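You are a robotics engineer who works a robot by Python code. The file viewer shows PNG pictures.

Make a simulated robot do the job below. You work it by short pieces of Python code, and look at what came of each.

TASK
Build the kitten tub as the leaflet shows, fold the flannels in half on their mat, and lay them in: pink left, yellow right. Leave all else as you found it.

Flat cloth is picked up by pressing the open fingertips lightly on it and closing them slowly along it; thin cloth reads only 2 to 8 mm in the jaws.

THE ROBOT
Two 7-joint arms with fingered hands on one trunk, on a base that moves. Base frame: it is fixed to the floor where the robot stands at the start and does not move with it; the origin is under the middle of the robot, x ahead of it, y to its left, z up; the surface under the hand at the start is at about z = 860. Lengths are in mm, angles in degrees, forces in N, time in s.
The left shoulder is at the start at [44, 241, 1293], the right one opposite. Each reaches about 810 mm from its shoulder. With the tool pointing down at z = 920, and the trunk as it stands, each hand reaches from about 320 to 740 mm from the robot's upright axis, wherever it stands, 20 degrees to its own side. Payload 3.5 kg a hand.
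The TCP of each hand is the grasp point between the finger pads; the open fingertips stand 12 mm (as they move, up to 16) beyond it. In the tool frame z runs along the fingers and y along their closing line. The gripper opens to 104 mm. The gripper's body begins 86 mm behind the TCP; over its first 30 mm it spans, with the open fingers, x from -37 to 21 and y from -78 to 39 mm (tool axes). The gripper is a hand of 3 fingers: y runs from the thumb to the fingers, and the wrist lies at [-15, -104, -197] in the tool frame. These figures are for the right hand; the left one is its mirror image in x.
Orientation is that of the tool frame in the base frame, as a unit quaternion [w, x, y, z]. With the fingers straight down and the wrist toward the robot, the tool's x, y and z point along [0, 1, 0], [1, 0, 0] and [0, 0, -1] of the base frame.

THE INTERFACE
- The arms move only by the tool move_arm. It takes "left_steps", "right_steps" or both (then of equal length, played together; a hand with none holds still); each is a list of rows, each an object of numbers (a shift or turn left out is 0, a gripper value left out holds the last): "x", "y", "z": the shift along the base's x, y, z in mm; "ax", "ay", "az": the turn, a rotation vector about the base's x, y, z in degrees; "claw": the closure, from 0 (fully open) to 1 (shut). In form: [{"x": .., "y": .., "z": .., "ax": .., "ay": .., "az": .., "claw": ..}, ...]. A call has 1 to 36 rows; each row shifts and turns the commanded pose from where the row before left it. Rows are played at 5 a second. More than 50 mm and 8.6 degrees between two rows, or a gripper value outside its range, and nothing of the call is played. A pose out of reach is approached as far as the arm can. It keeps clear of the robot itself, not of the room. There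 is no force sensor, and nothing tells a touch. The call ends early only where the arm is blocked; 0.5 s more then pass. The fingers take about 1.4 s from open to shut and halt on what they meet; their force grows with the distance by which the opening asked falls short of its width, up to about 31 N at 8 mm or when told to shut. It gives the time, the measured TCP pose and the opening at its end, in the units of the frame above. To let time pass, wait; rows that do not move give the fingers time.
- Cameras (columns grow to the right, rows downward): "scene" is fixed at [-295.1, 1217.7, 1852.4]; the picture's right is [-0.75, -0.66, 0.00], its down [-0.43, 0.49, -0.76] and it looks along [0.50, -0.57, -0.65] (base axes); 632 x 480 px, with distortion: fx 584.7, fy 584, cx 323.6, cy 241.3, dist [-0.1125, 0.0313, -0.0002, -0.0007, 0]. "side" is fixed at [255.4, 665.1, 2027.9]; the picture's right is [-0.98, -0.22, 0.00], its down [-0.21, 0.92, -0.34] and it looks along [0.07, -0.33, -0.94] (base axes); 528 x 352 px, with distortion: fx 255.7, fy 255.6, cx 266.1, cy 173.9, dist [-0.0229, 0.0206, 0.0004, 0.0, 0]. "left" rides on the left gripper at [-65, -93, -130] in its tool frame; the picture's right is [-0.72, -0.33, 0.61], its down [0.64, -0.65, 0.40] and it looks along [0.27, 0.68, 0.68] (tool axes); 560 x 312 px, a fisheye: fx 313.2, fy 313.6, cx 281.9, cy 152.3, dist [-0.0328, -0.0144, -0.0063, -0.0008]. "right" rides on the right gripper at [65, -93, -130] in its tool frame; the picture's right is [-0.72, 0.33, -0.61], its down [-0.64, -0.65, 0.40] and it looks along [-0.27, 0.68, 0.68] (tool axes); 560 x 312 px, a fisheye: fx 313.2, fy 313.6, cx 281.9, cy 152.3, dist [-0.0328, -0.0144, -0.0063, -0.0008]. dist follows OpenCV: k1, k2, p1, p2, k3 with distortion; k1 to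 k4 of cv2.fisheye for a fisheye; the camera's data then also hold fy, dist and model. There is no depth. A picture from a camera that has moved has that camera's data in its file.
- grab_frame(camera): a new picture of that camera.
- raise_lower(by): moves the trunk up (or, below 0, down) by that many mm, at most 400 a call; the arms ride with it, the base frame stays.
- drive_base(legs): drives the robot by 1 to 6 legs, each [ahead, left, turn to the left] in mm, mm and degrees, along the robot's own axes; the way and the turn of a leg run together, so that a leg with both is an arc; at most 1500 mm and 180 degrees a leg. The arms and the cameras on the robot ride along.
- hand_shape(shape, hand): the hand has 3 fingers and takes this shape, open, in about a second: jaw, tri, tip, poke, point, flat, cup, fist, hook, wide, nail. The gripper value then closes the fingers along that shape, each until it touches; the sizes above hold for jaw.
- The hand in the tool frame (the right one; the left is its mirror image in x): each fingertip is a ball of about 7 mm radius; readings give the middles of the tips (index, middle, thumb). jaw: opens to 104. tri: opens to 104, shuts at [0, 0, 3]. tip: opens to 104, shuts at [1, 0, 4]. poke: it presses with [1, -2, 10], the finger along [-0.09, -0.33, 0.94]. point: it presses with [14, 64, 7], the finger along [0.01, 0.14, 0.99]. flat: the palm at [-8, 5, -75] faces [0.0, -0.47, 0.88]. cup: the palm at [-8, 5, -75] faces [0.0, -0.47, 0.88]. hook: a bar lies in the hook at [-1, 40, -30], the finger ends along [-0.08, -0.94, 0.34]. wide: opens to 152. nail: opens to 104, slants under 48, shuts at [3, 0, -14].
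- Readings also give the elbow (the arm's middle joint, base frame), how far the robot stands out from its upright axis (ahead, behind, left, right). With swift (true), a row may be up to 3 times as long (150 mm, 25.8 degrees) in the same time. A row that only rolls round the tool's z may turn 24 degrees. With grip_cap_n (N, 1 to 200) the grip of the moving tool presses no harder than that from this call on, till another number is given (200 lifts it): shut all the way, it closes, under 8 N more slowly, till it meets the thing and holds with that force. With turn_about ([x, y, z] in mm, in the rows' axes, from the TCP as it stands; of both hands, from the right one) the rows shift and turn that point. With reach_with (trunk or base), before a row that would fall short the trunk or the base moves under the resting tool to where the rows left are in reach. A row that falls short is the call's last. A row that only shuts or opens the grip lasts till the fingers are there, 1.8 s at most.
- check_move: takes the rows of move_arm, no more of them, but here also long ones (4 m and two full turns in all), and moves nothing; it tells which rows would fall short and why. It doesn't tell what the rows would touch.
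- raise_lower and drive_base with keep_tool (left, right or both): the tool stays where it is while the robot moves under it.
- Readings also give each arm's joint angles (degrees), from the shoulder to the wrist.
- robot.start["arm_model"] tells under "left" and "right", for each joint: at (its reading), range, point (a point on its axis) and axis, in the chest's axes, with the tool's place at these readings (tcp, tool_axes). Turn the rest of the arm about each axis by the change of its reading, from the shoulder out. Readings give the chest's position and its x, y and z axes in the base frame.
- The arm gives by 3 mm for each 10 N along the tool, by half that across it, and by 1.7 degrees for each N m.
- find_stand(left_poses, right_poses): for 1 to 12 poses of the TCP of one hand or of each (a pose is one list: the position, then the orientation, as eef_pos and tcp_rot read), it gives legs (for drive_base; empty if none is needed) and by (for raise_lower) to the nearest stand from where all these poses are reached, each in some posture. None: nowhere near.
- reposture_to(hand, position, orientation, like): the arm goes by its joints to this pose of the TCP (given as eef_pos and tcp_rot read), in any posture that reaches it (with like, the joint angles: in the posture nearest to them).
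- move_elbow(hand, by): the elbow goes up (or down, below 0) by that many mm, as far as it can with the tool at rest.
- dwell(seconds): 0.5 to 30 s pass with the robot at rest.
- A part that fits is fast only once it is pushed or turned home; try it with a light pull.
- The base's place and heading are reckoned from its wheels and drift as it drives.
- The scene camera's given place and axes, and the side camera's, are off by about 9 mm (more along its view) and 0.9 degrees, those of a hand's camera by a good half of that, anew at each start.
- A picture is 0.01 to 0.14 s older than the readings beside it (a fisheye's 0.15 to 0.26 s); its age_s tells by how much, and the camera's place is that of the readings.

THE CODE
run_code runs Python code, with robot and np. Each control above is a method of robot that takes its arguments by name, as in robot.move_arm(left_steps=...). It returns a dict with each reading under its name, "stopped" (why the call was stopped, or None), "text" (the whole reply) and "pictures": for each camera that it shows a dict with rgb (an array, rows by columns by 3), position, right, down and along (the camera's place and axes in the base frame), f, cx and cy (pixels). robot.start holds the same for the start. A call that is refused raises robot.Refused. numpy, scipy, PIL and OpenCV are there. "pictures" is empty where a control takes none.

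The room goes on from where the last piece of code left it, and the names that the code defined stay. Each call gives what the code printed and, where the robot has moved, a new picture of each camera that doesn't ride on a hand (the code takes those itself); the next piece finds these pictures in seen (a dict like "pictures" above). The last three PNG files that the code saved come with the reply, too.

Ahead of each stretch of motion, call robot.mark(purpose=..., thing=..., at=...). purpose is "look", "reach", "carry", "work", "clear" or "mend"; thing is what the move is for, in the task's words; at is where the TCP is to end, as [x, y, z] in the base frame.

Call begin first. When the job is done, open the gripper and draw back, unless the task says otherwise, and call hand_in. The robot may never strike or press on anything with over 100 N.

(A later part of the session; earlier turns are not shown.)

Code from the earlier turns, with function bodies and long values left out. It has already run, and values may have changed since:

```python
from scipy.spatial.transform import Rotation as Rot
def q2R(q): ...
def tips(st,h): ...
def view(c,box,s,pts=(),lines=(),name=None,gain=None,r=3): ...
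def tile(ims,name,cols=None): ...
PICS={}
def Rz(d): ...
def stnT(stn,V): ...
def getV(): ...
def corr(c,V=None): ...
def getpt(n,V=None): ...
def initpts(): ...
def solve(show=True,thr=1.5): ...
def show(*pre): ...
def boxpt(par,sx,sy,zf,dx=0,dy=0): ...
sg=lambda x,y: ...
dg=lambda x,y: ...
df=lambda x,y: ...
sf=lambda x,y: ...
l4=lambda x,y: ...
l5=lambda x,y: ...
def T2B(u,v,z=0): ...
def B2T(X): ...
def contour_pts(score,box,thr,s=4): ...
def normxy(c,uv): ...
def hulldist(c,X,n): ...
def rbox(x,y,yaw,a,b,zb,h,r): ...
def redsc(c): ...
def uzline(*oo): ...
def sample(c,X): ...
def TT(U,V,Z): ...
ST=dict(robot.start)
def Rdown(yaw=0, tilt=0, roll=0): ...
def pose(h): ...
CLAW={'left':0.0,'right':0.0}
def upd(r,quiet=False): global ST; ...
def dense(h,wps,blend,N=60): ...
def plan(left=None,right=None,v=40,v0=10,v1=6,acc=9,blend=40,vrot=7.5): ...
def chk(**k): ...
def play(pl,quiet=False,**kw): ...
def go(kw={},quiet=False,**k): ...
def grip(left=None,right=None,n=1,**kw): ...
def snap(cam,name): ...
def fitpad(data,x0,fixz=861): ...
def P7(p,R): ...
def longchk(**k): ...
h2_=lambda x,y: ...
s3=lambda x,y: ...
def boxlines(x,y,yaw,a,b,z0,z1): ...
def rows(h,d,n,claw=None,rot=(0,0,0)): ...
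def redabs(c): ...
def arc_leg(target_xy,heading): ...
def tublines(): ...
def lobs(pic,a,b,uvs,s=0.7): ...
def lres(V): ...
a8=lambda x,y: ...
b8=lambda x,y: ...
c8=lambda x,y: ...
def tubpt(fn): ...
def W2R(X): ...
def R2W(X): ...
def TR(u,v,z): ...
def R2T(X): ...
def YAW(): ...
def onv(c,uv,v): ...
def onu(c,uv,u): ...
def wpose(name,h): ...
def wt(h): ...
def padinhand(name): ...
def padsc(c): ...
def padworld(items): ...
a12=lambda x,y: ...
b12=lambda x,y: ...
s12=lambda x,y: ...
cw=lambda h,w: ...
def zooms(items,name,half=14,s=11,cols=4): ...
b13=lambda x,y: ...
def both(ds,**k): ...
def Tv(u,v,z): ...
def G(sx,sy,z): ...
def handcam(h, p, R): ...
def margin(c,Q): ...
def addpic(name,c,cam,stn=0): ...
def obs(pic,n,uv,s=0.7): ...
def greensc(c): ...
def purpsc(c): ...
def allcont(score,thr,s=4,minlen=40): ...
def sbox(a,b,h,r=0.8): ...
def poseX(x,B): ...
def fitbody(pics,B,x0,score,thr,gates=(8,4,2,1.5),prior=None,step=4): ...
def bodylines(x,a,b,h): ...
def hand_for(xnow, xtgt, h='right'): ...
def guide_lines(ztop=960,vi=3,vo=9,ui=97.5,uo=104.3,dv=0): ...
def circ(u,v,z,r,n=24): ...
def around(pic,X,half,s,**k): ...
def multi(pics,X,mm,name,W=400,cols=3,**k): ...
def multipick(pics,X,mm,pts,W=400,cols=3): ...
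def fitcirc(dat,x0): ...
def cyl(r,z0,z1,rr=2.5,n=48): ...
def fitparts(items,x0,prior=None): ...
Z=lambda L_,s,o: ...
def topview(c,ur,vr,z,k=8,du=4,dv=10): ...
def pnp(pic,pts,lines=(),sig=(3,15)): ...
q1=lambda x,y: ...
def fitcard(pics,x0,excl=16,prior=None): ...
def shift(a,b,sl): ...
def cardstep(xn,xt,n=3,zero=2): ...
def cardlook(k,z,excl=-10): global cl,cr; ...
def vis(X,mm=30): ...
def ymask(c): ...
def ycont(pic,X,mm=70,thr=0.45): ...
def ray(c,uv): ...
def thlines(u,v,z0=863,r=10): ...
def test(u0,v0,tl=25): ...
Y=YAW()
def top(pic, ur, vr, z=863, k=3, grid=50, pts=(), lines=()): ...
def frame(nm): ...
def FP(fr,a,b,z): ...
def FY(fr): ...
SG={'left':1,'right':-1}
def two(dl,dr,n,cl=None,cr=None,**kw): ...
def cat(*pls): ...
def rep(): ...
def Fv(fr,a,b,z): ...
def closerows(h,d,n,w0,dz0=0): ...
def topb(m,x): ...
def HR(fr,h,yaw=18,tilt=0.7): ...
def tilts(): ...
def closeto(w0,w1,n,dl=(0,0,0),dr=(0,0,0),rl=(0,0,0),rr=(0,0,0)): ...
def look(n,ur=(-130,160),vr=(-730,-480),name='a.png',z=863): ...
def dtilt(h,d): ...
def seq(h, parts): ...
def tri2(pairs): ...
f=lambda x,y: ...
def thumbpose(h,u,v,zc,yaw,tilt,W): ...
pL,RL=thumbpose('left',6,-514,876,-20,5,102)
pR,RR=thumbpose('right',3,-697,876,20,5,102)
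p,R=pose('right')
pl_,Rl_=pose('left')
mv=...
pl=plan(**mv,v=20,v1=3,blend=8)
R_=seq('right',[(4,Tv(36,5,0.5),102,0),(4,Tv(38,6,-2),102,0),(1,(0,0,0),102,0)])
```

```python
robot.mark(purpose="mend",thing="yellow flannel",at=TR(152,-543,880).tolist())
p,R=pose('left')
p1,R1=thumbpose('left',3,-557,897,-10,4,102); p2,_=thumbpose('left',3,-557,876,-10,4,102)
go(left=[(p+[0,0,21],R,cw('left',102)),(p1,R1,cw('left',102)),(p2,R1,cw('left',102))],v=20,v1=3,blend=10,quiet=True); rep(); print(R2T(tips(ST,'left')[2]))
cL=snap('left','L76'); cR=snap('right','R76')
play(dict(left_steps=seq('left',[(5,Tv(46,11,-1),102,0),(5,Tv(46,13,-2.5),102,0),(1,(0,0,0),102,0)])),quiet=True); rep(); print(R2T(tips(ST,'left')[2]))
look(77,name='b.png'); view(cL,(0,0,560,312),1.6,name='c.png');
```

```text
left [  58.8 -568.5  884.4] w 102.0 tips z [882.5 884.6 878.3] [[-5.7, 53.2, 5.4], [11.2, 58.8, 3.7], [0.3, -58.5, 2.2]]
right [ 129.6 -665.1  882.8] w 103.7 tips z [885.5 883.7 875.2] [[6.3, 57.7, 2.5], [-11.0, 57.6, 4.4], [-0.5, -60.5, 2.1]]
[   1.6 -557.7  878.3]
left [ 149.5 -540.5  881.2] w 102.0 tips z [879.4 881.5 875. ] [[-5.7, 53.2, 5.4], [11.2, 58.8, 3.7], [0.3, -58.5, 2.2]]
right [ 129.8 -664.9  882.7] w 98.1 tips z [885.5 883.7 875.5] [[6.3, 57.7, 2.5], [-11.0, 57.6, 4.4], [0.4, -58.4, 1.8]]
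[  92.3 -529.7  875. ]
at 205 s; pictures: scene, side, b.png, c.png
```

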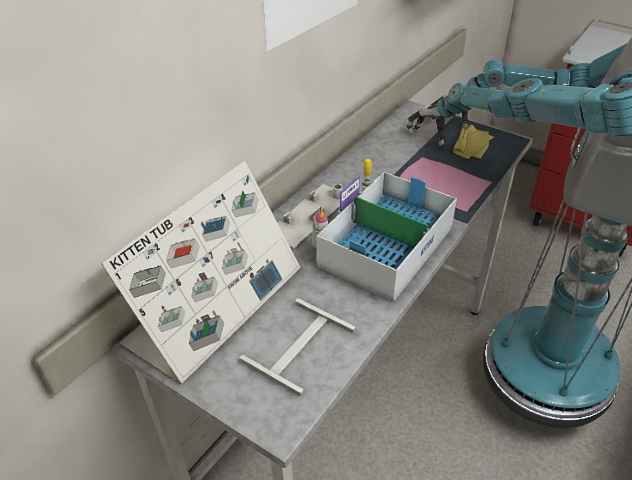

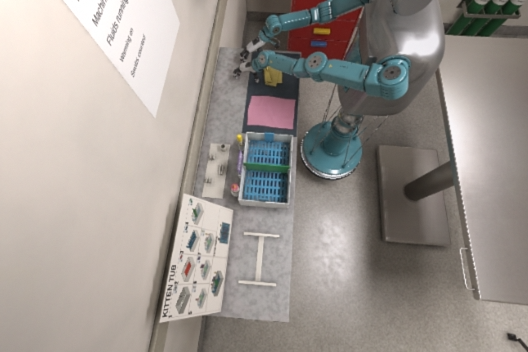

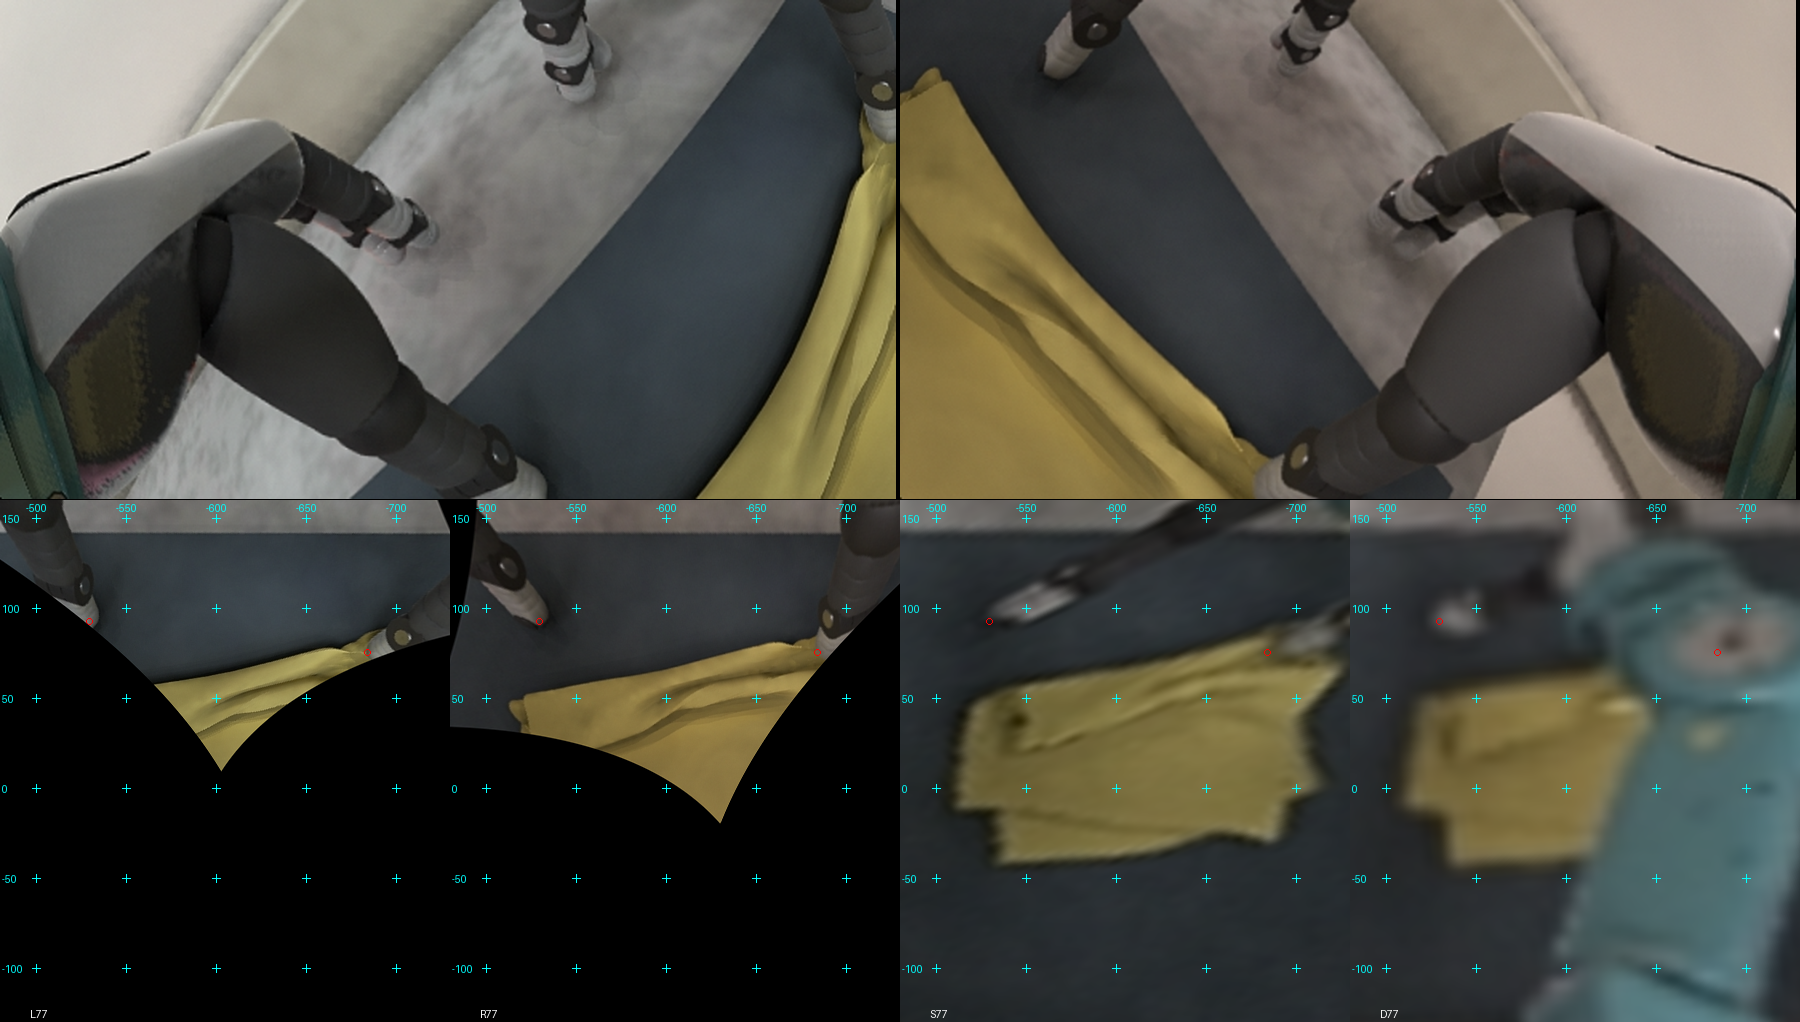

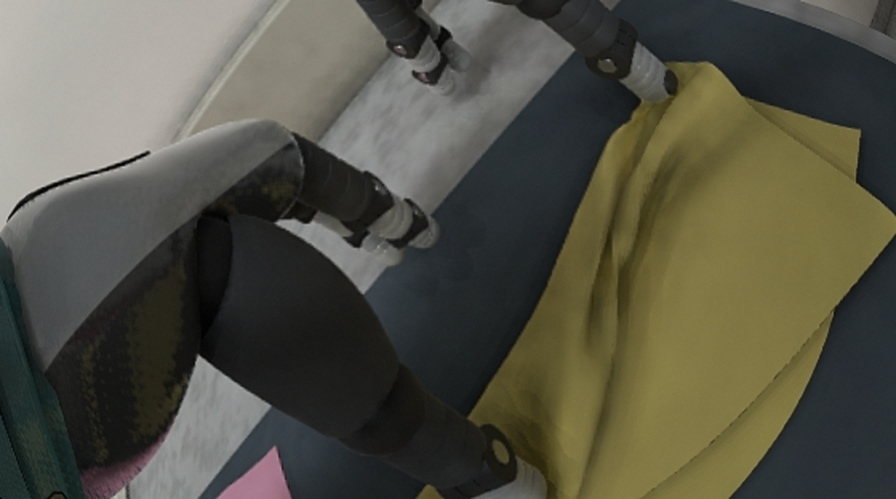

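```python
L_=seq('left',[(1,Tv(-4,-1,16),102,0),(3,Tv(-60,-15,3),102,0),(2,Tv(-1,0,-17),102,0),(2,(0,0,-3.7),102,0)])
play(dict(left_steps=L_),quiet=True); rep(); print(R2T(tips(ST,'left')[2]))
cL=snap('left','L78'); cR=snap('right','R78')
play(dict(left_steps=seq('left',[(4,Tv(32,8,-1),102,0),(4,Tv(32,9,-1.2),102,0),(1,(0,0,0),102,0)])),quiet=True); rep(); print(R2T(tips(ST,'left')[2]))
look(79,name='d.png'); tile([view(cL,(0,0,560,312),1.6),view(cR,(0,0,560,312),1.6)],'f.png',2)
```

```text
left [  86.2 -558.2  879.7] w 102.0 tips z [877.7 879.9 873.7] [[-5.7, 53.2, 5.4], [11.2, 58.8, 3.7], [0.3, -58.5, 2.2]]
right [ 129.6 -665.1  882.7] w 98.1 tips z [885.5 883.7 875.5] [[6.3, 57.7, 2.5], [-11.0, 57.6, 4.4], [0.4, -58.4, 1.8]]
[  29.  -547.4  873.7]
left [ 148.  -540.8  876.5] w 97.7 tips z [874.6 876.7 870.4] [[-5.7, 53.2, 5.4], [11.2, 58.8, 3.7], [0.3, -58.5, 2.2]]
right [ 129.7 -665.2  882.8] w 98.1 tips z [885.6 883.8 875.6] [[6.3, 57.7, 2.5], [-11.0, 57.6, 4.4], [0.4, -58.4, 1.8]]
[  90.8 -530.1  870.4]
at 210 s; pictures: scene, side, d.png, f.png
```

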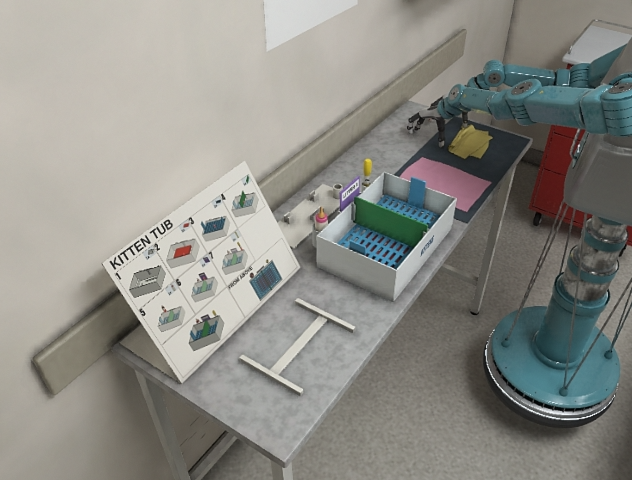

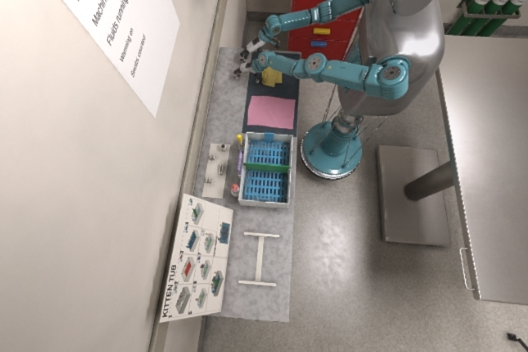

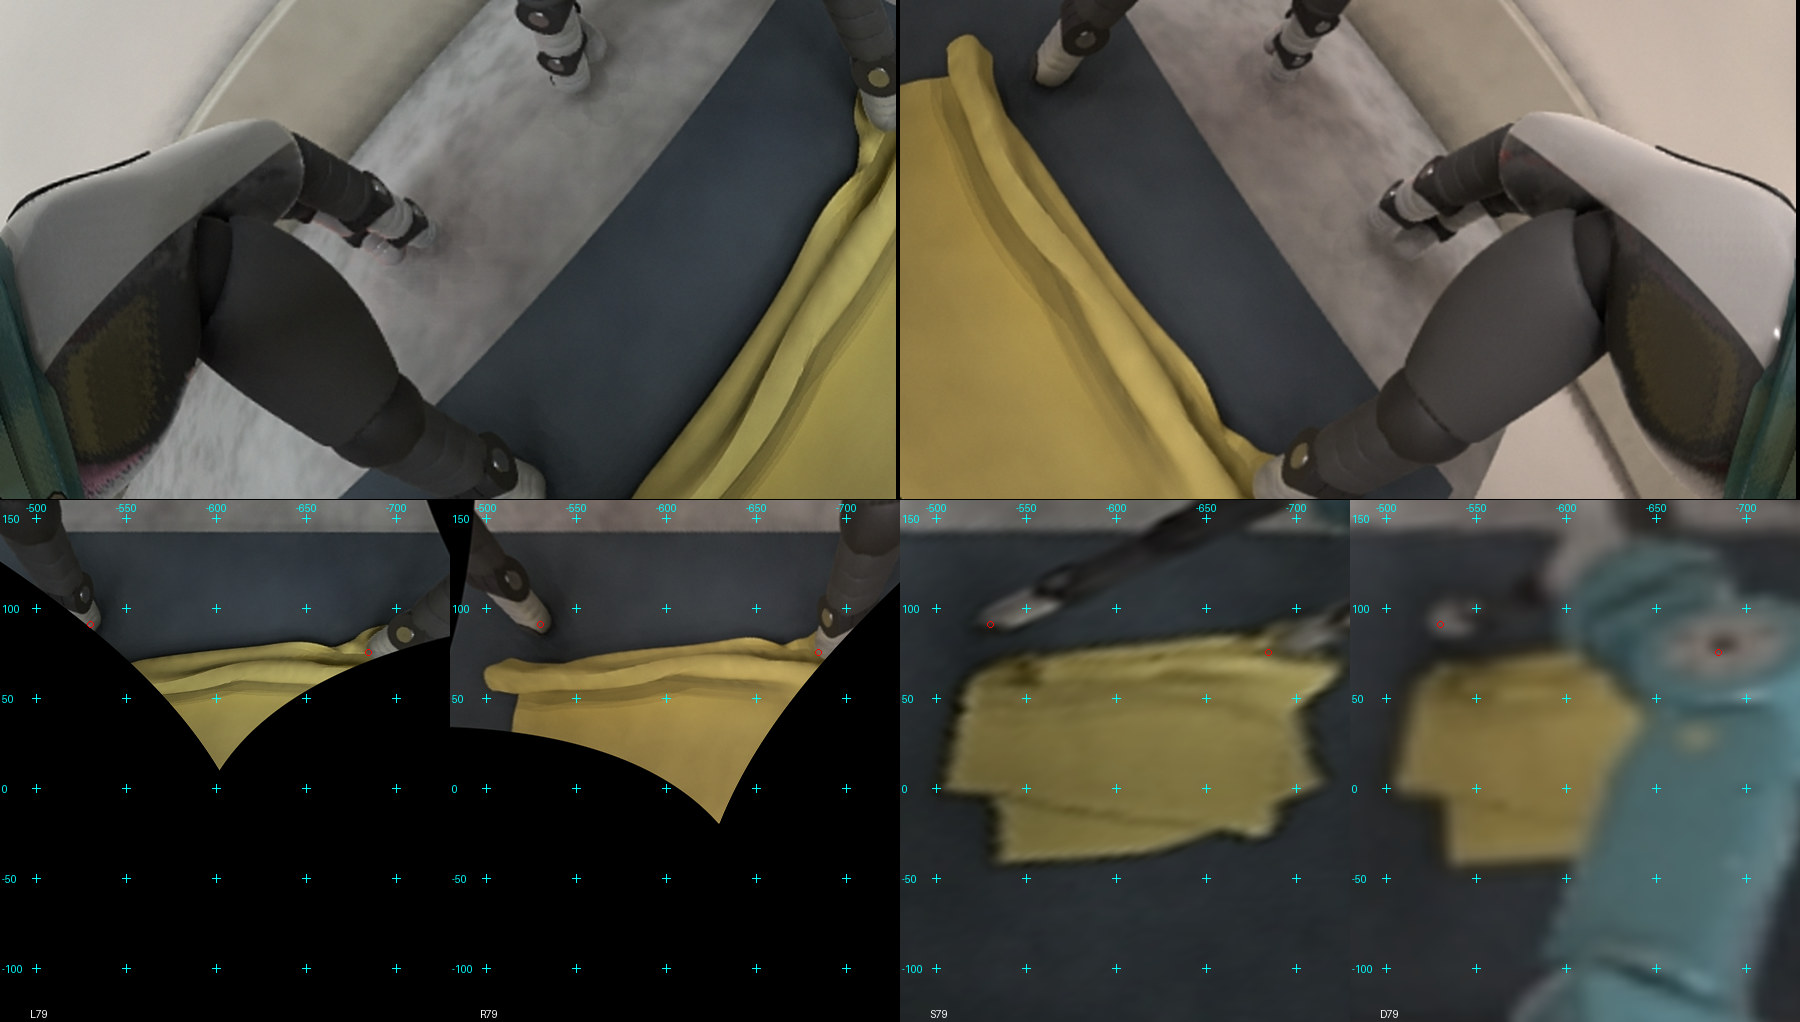

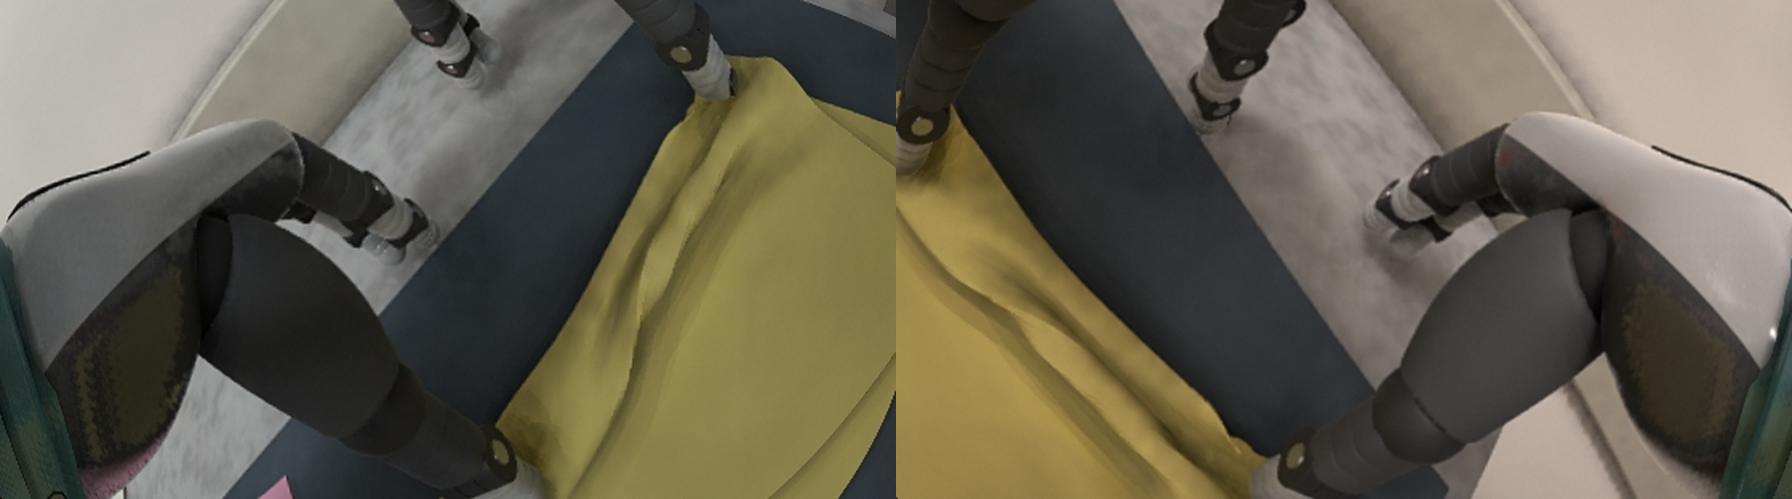

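```python
L_=seq('left',[(2,Tv(-2,1,26),102,0),(4,Tv(-78,13,0),102,0),(2,Tv(0,0,-20),102,0),(1,(0,0,0),102,0)])
R_=seq('right',[(4,Tv(8,0,26),102,0),(5,(0,0,0),102,0)])
play(dict(left_steps=L_,right_steps=R_),quiet=True); rep(); print(R2T(tips(ST,'left')[2]),R2T(tips(ST,'right')[2]))
look(80,name='g.png')
```

```text
left [  69.6 -529.3  881.4] w 98.1 tips z [879.5 881.6 875.3] [[-5.7, 53.2, 5.4], [11.2, 58.8, 3.7], [0.3, -58.5, 2.2]]
right [ 138.1 -664.9  907.8] w 98.0 tips z [910.6 908.8 900.6] [[6.3, 57.7, 2.5], [-11.0, 57.6, 4.4], [0.4, -58.4, 1.8]]
[  12.3 -518.5  875.3] [  83.4 -684.3  900.6]
at 214 s; pictures: scene, side, g.png
```

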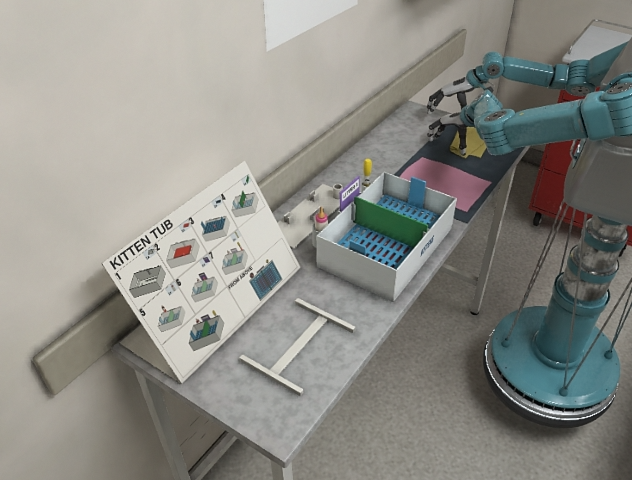

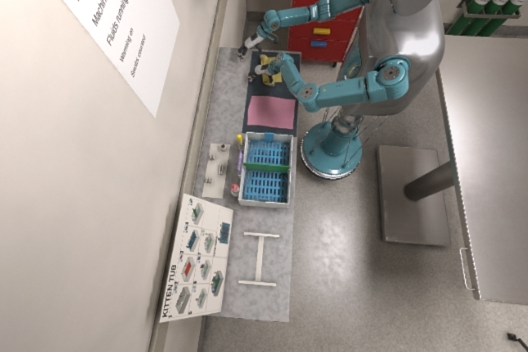

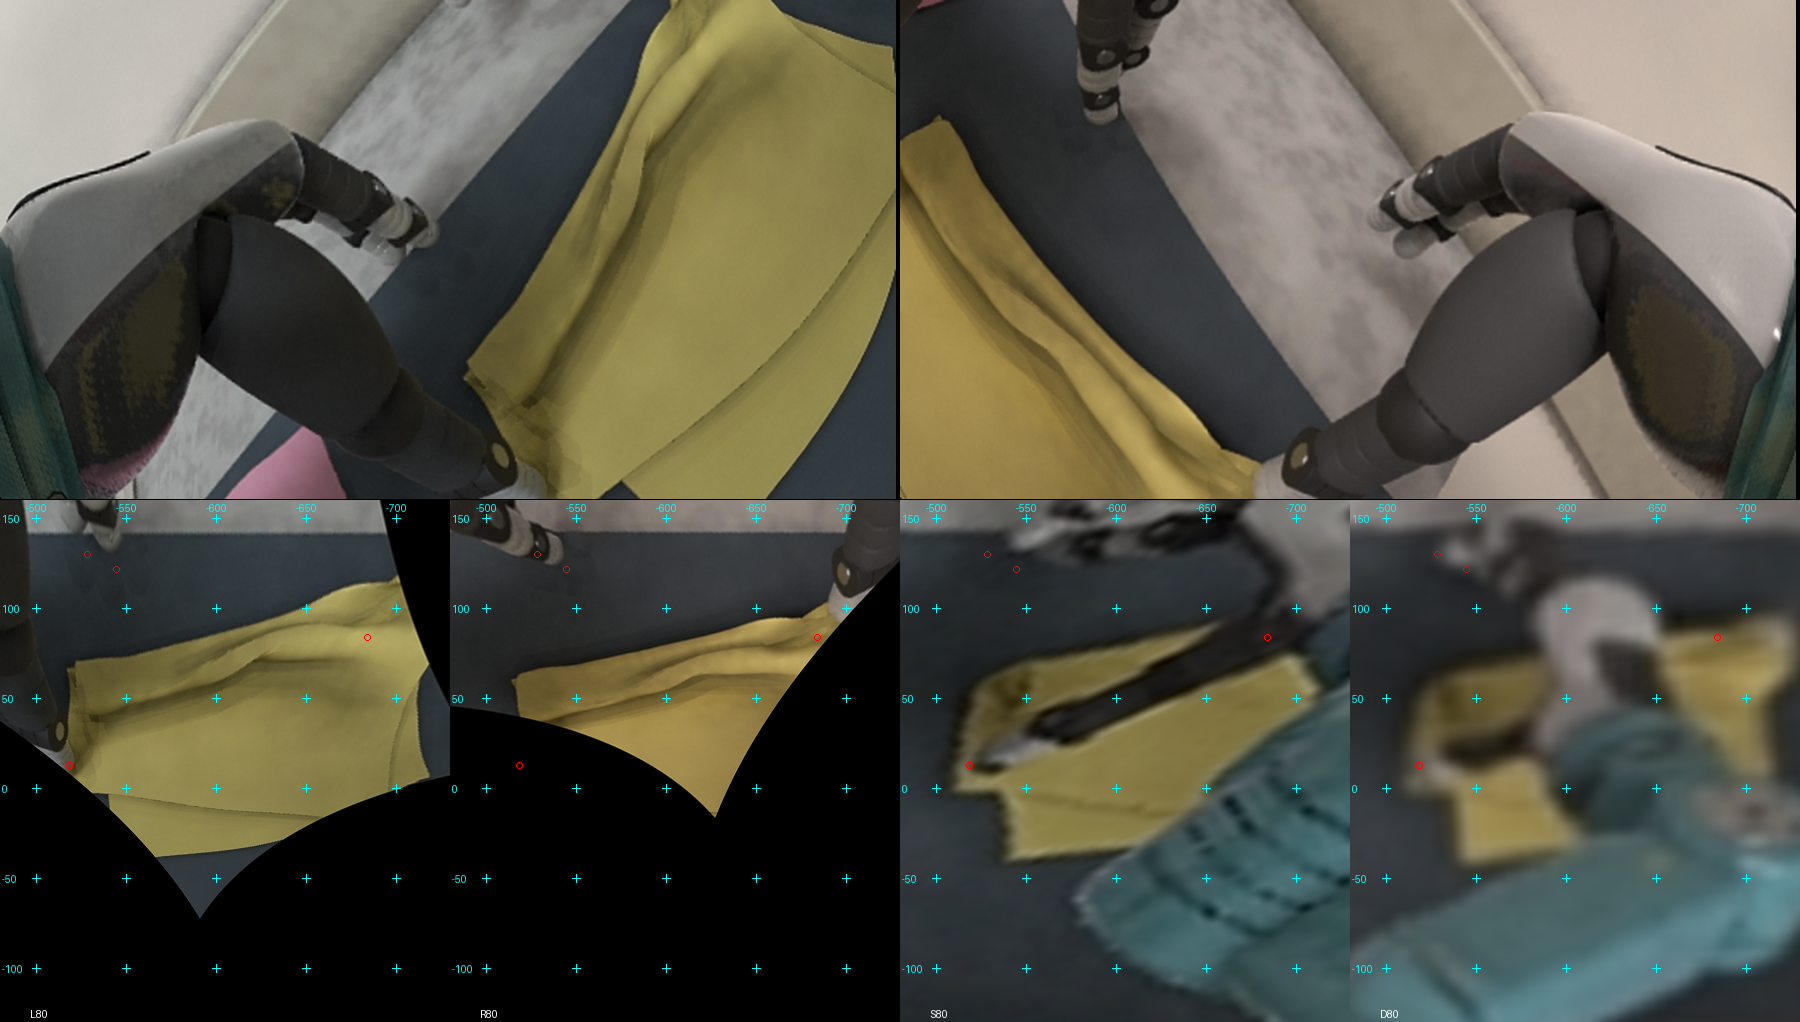

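```python
robot.mark(purpose="work",thing="yellow flannel",at=TR(26,-547,877).tolist())
L_=seq('left',[(2,Tv(0,-2,-5.0),102,0),(7,Tv(-44,-18,0),102,0),(1,(0,0,0),102,0)])
play(dict(left_steps=L_),quiet=True); rep(); print(R2T(tips(ST,'left')[2]),R2T(tips(ST,'right')[2]))
look(81,name='h.png')
```

```text
left [  26.6 -548.4  877.2] w 101.7 tips z [875.3 877.4 871.1] [[-5.7, 53.2, 5.4], [11.2, 58.8, 3.7], [0.3, -58.5, 2.2]]
right [ 138.1 -664.9  907.8] w 98.0 tips z [910.6 908.8 900.6] [[6.3, 57.7, 2.5], [-11.0, 57.6, 4.4], [0.4, -58.4, 1.8]]
[ -30.6 -537.7  871.1] [  83.4 -684.3  900.6]
at 217 s; pictures: scene, side, h.png
```

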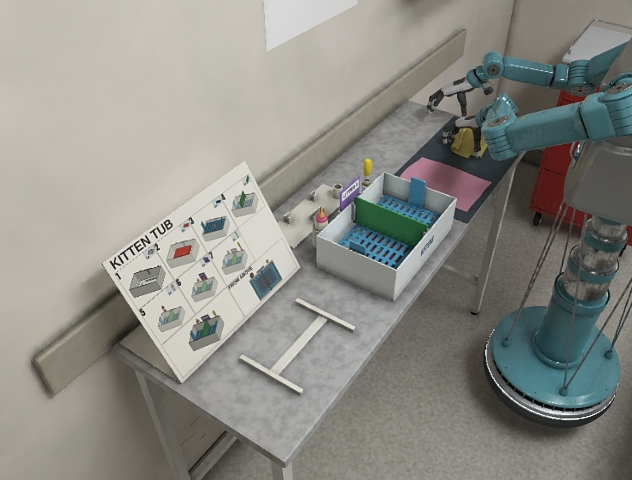

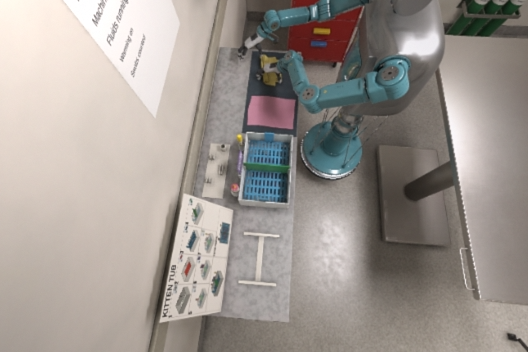

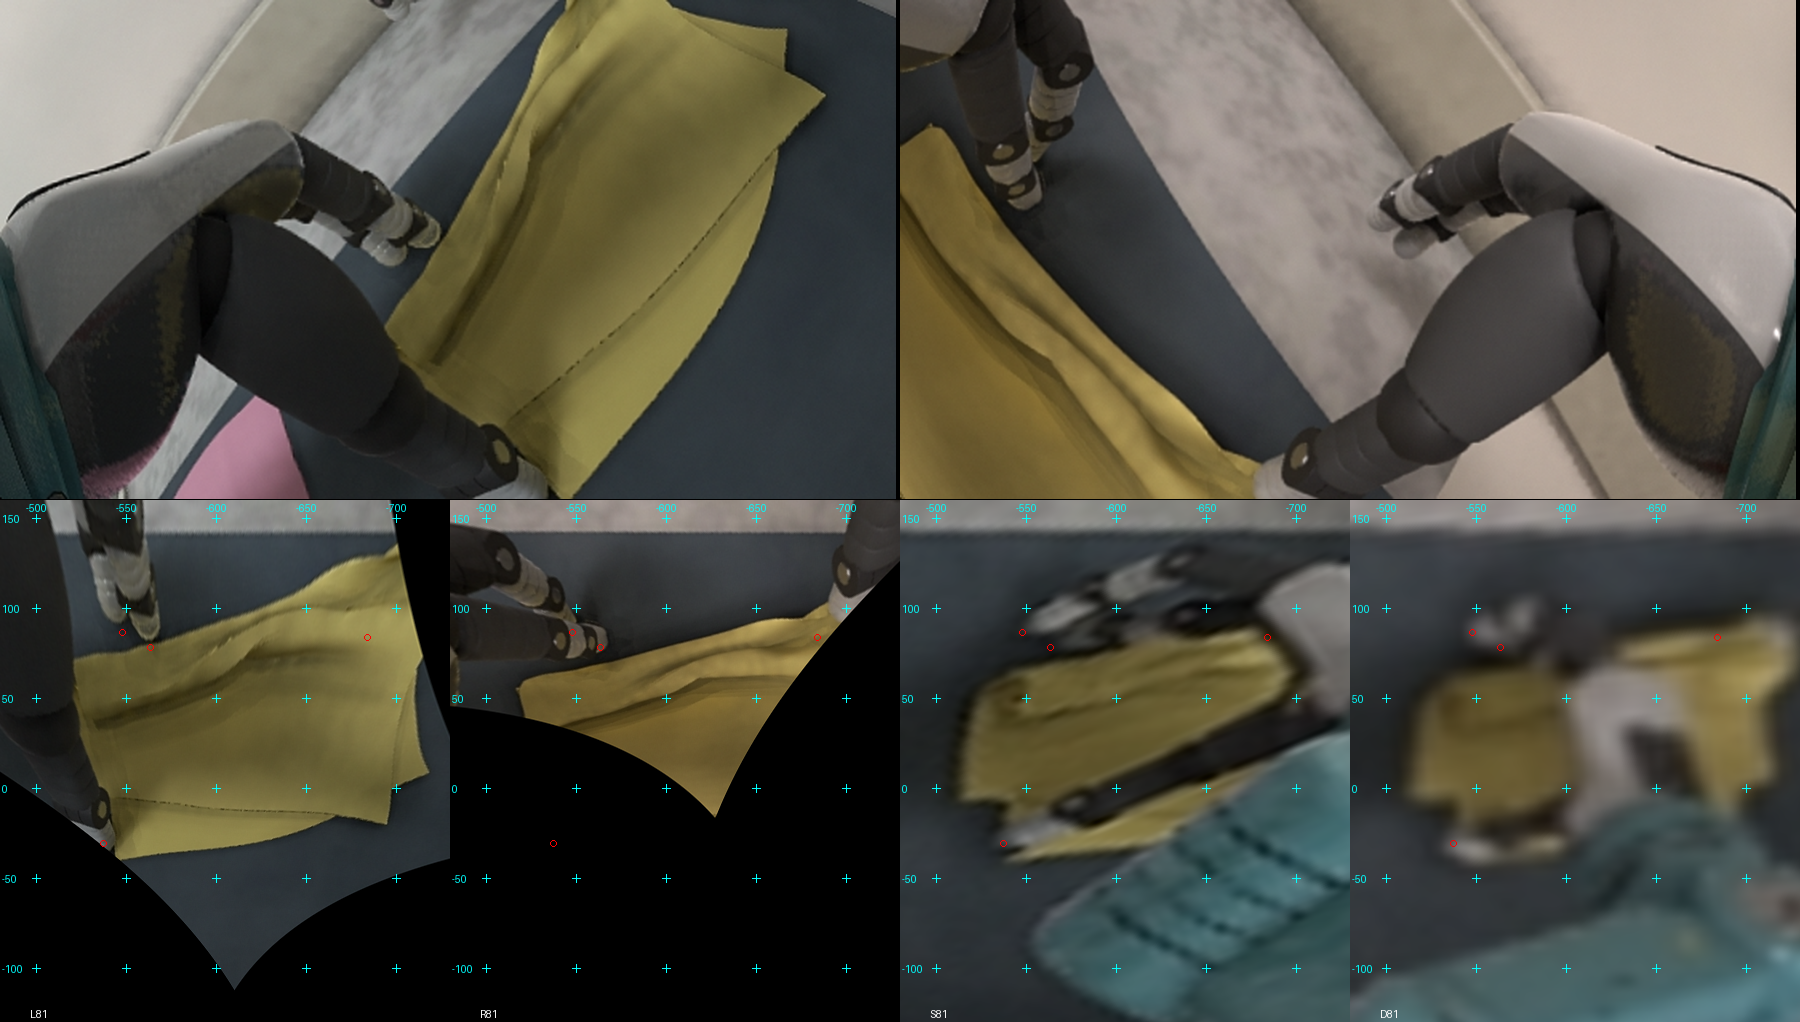

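```python
robot.mark(purpose="mend",thing="yellow flannel",at=TR(138,-700,930).tolist())
p,R=pose('right'); th=tips(ST,'right')[2]
def rolled(a,d=(0,0,0)):
    Q=Rot.from_rotvec(np.radians(a)*Tv(1,0,0)).as_matrix(); return th+Q@(p-th)+np.array(d),Q@R
wp=[rolled(a,Tv(-4*a/45,0,-6*a/45)) for a in(15,30,45)]
longchk(right=wp+[rolled(45,Tv(0,-32,10))])
L_=seq('left',[(1,Tv(0,0,18),102,0),(4,Tv(80,-10,6),102,0),(2,Tv(1,0,-21),102,0),(2,(0,0,-5),102,0)])
pl=plan(right=[(a,b,CLAW['right']) for a,b in wp],v=20,v1=4,blend=5)
n=max(len(L_),len(pl['right_steps'])); print(len(L_),len(pl['right_steps']))
pl['right_steps']+=rows('right',(0,0,0),n+1-len(pl['right_steps'])); pl['left_steps']=L_+[dict(claw=L_[-1]['claw'])]*(n+1-len(L_))
r=robot.check_move(**pl); print(r['text'])
if 'every row' in r['text']:
    play(pl,quiet=True); rep(); tilts(); print(R2T(tips(ST,'left')[2]),R2T(tips(ST,'right')[2]))
    look(82,name='a.png')
```

```text
every row is in reach
right fingertips at the last pose, as now bent (base frame): [[638.0, -376.0, 949.0], [645.0, -385.0, 937.0], [536.0, -418.0, 910.0]]
9 7
every row is in reach
left fingertips at the last pose, as now bent (base frame): [[587.0, -264.0, 874.0], [592.0, -247.0, 875.0], [475.0, -255.0, 869.0]]
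right fingertips at the last pose, as now bent (base frame): [[629.0, -345.0, 933.0], [636.0, -354.0, 921.0], [527.0, -387.0, 894.0]]
left [ 106.6 -558.   877.2] w 102.5 tips z [875.  877.  871.6] [[-5.7, 53.2, 5.4], [11.2, 58.8, 3.7], [-0.7, -60.2, 2.0]]
right [ 135.2 -676.6  913. ] w 98.1 tips z [933.3 920.5 894. ] [[6.3, 57.7, 2.5], [-11.0, 57.6, 4.4], [0.4, -58.4, 1.8]]
[('left', 3.4), ('right', 18.03)]
[  47.5 -547.8  871.6] [  80.6 -685.4  894. ]
at 219 s; pictures: scene, side, a.png
```

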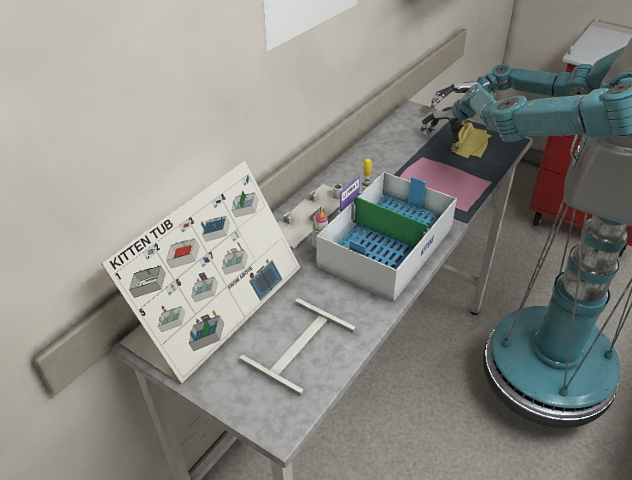

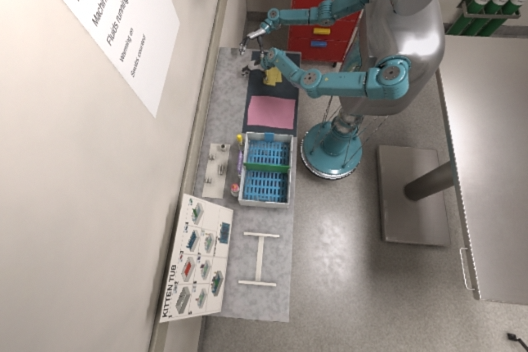

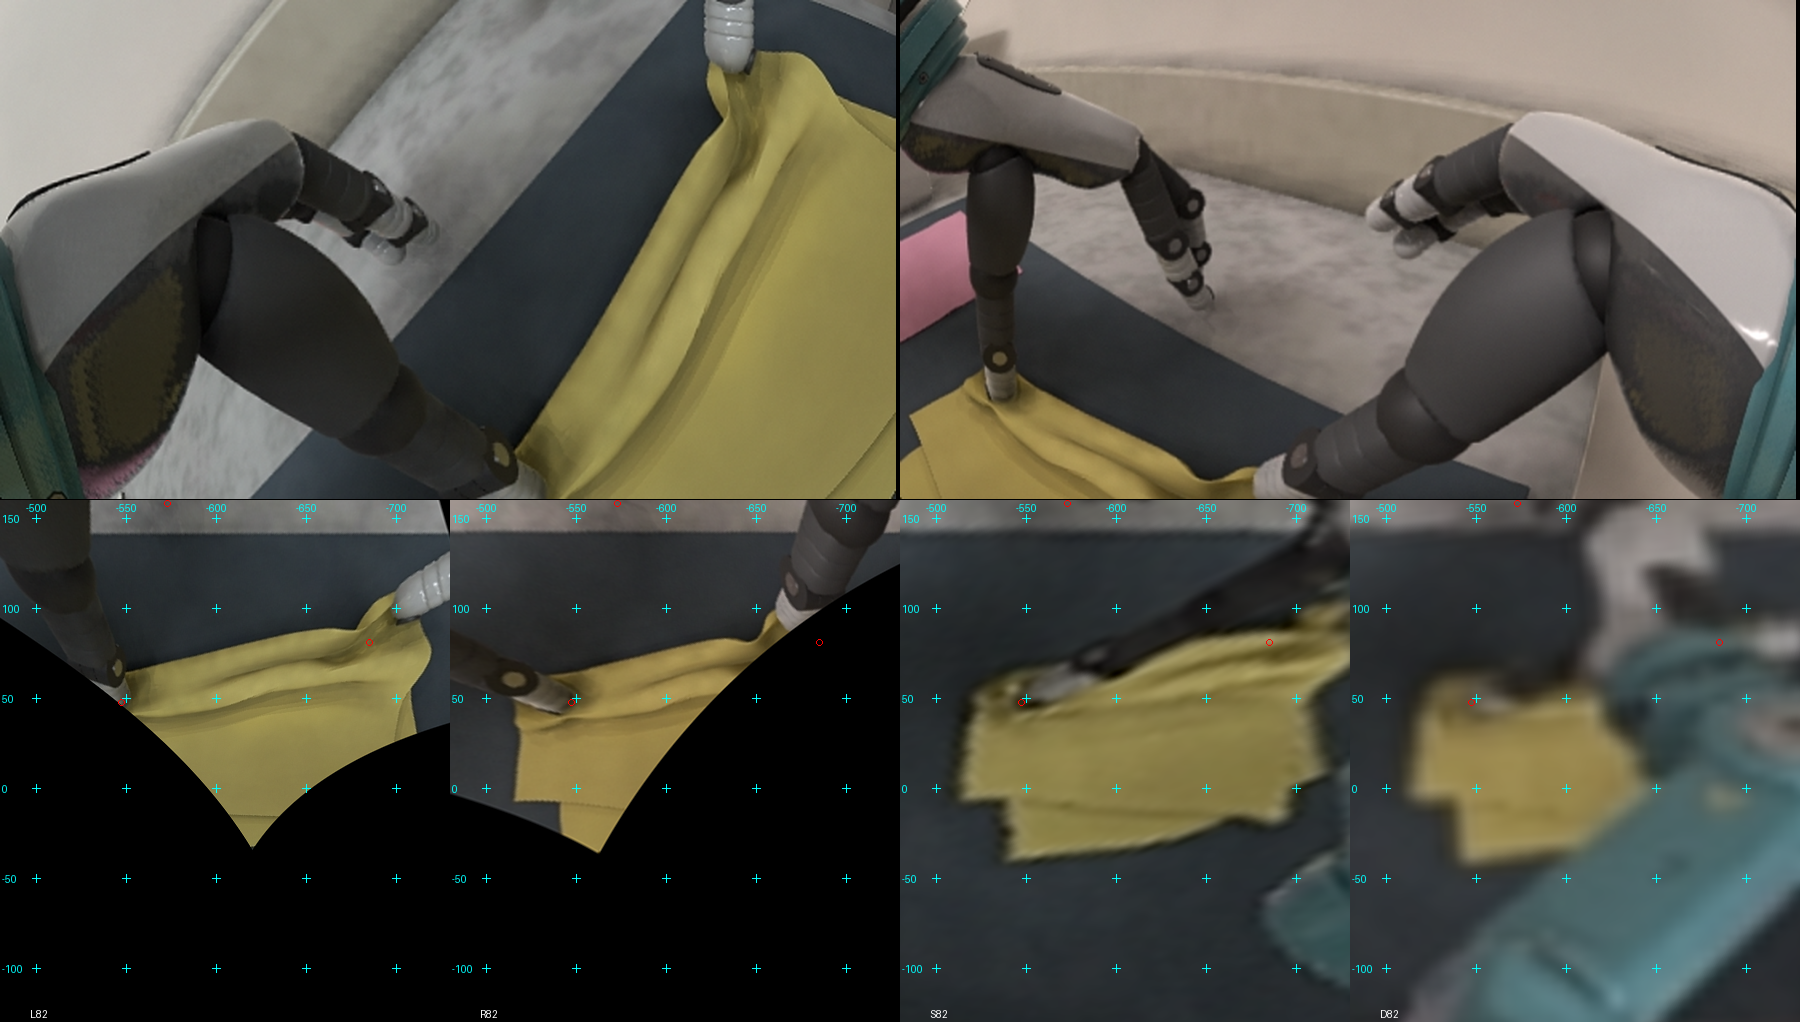

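```python
c=corr('L82'); view(c,(410,0,530,100),7,name='b.png',gain=(20,190))
L_=seq('left',[(1,(0,0,-1.5),102,0),(7,(0,0,0),102,0)])
R_=seq('right',[(1,(0,0,0),102,0),(6,Tv(3,-26,14),102,0),(1,(0,0,0),102,0)])
play(dict(left_steps=L_,right_steps=R_),quiet=True); rep(); tilts(); print(R2T(tips(ST,'left')[2]),R2T(tips(ST,'right')[2]))
look(83,name='c.png',vr=(-750,-500))
```

```text
left [ 106.2 -558.8  877.4] w 98.6 tips z [877.1 877.  871.8] [[-5.4, 52.6, 3.4], [11.2, 58.8, 3.7], [-2.3, -56.9, 2.3]]
right [ 138.1 -699.7  925.9] w 106.2 tips z [946.3 933.5 908.7] [[6.3, 57.7, 2.5], [-11.0, 57.6, 4.4], [2.2, -57.5, 1.1]]
[('left', 3.33), ('right', 18.11)]
[  50.  -551.1  871.8] [  83.6 -707.   908.7]
at 223 s; pictures: scene, side, b.png, c.png
```

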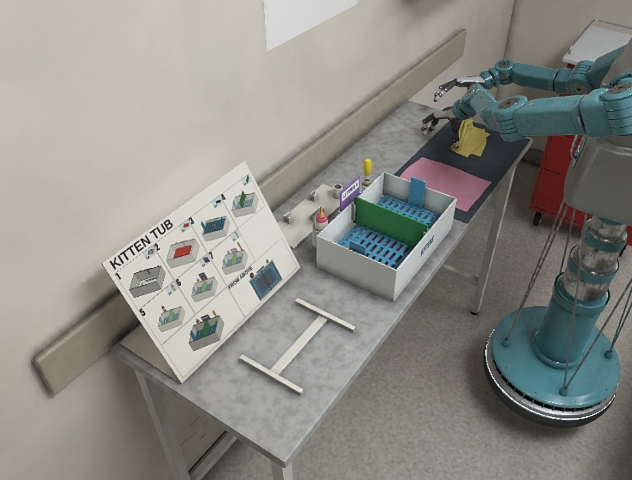

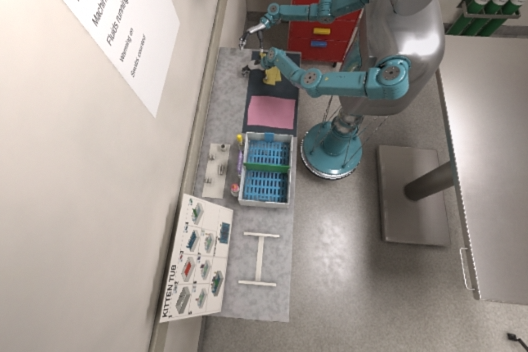

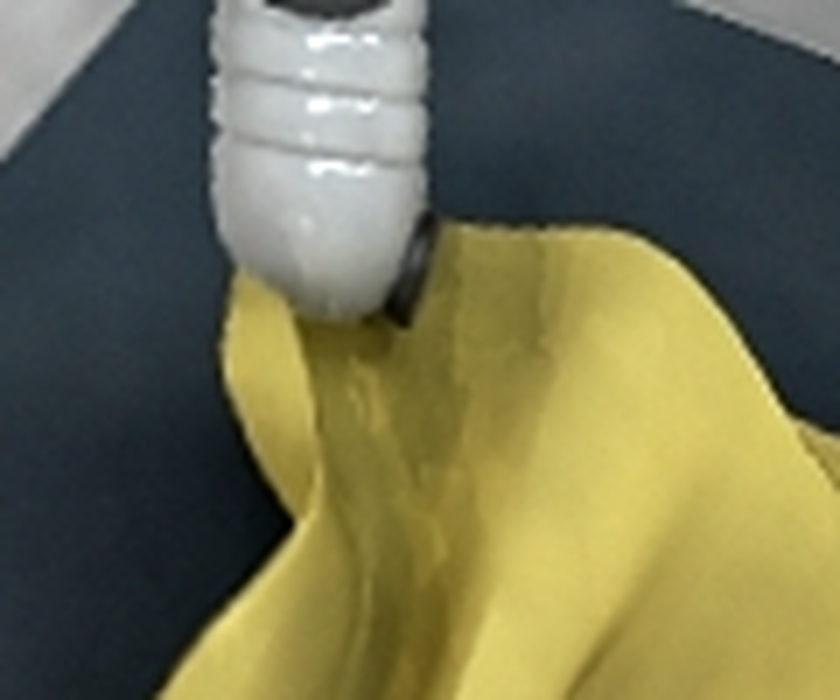

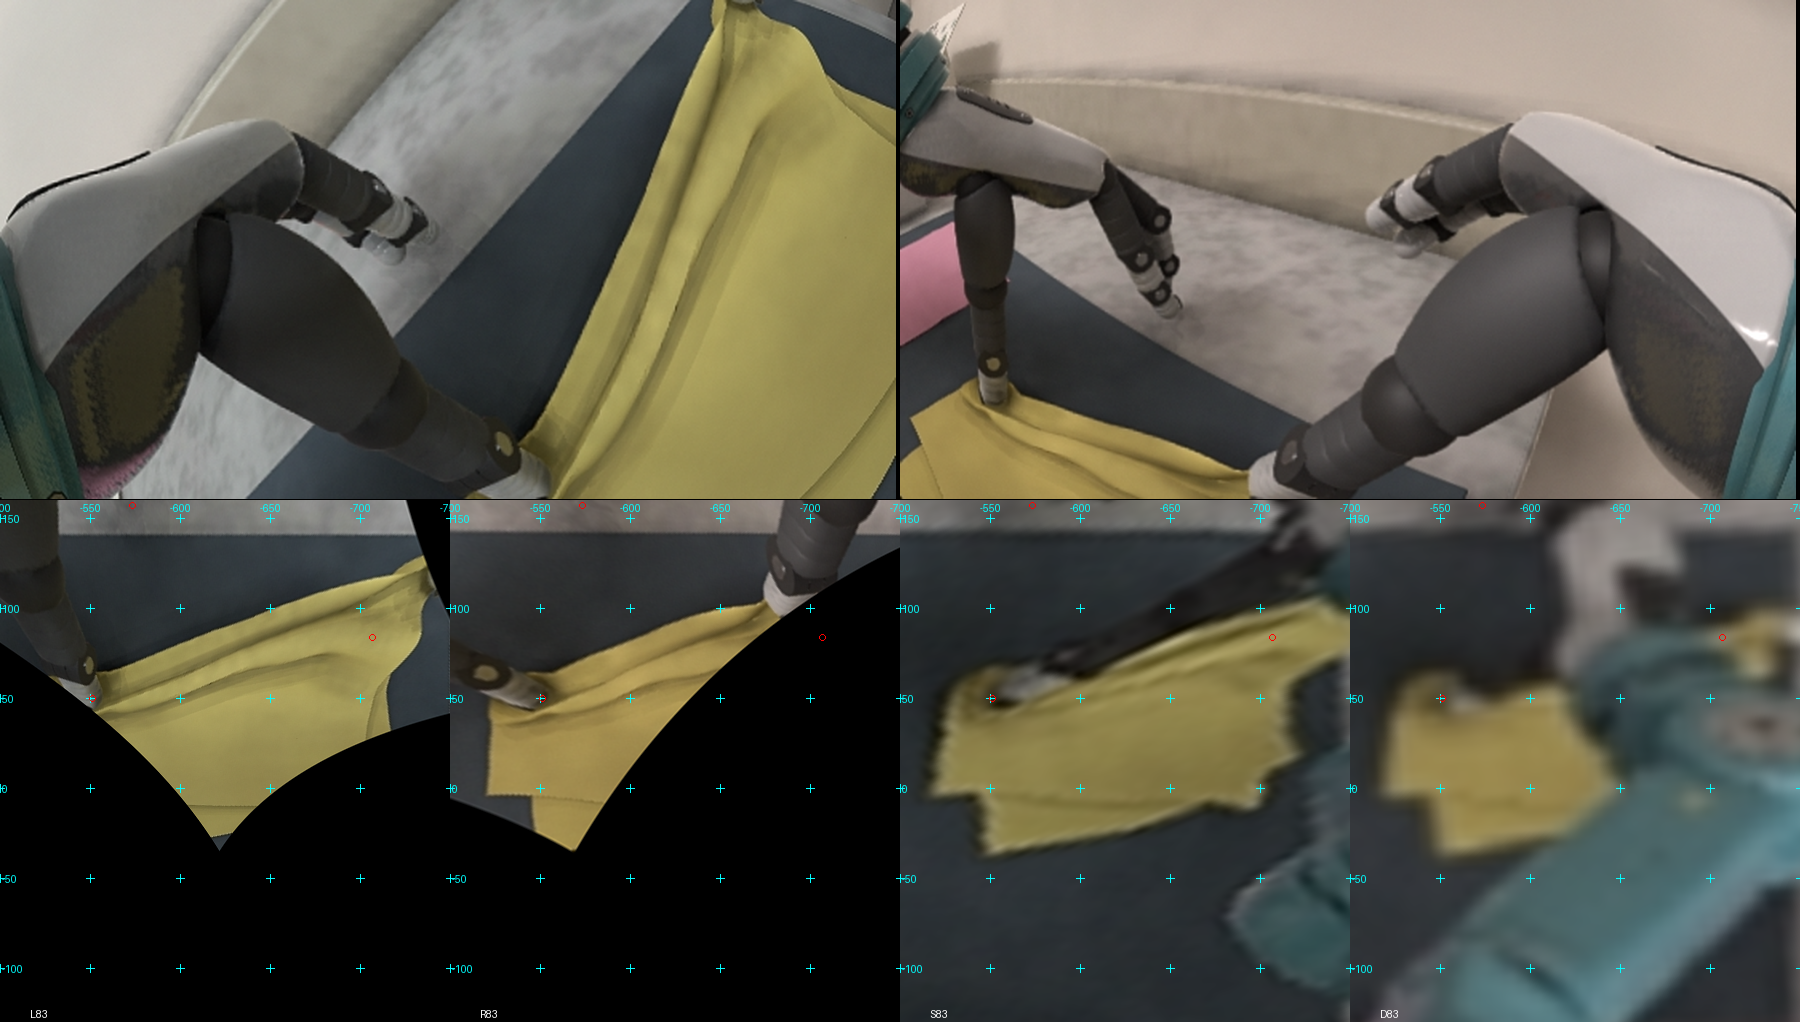

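```python
for h in SG:
    a=PICS['R82']['st']; b=PICS['R83']['st']
    d=np.degrees(Rot.from_matrix(q2R(b[h+'_tcp_rot'])@q2R(a[h+'_tcp_rot']).T).as_rotvec()); print(h,np.round(Rz(-Y)@d,2).tolist(),a[h+'_joint angles'],b[h+'_joint angles'])
tile([view(corr('L83'),(400,0,530,90),7,gain=(20,190)),view(corr('R83'),(150,230,300,312),6,gain=(20,190))],'d.png',2)
```

```text
left [-0.4, 0.15, 0.31] [64.0, -10.5, -85.6, 43.9, 25.3, -51.9, 63.6] [64.0, -10.7, -85.4, 43.5, 25.5, -51.8, 63.7]
right [0.31, -0.02, -0.51] [38.5, 21.2, -13.8, 48.1, 95.5, -51.5, -39.4] [39.7, 23.1, -12.6, 46.9, 96.4, -53.9, -39.5]
at 223 s; pictures: d.png
```

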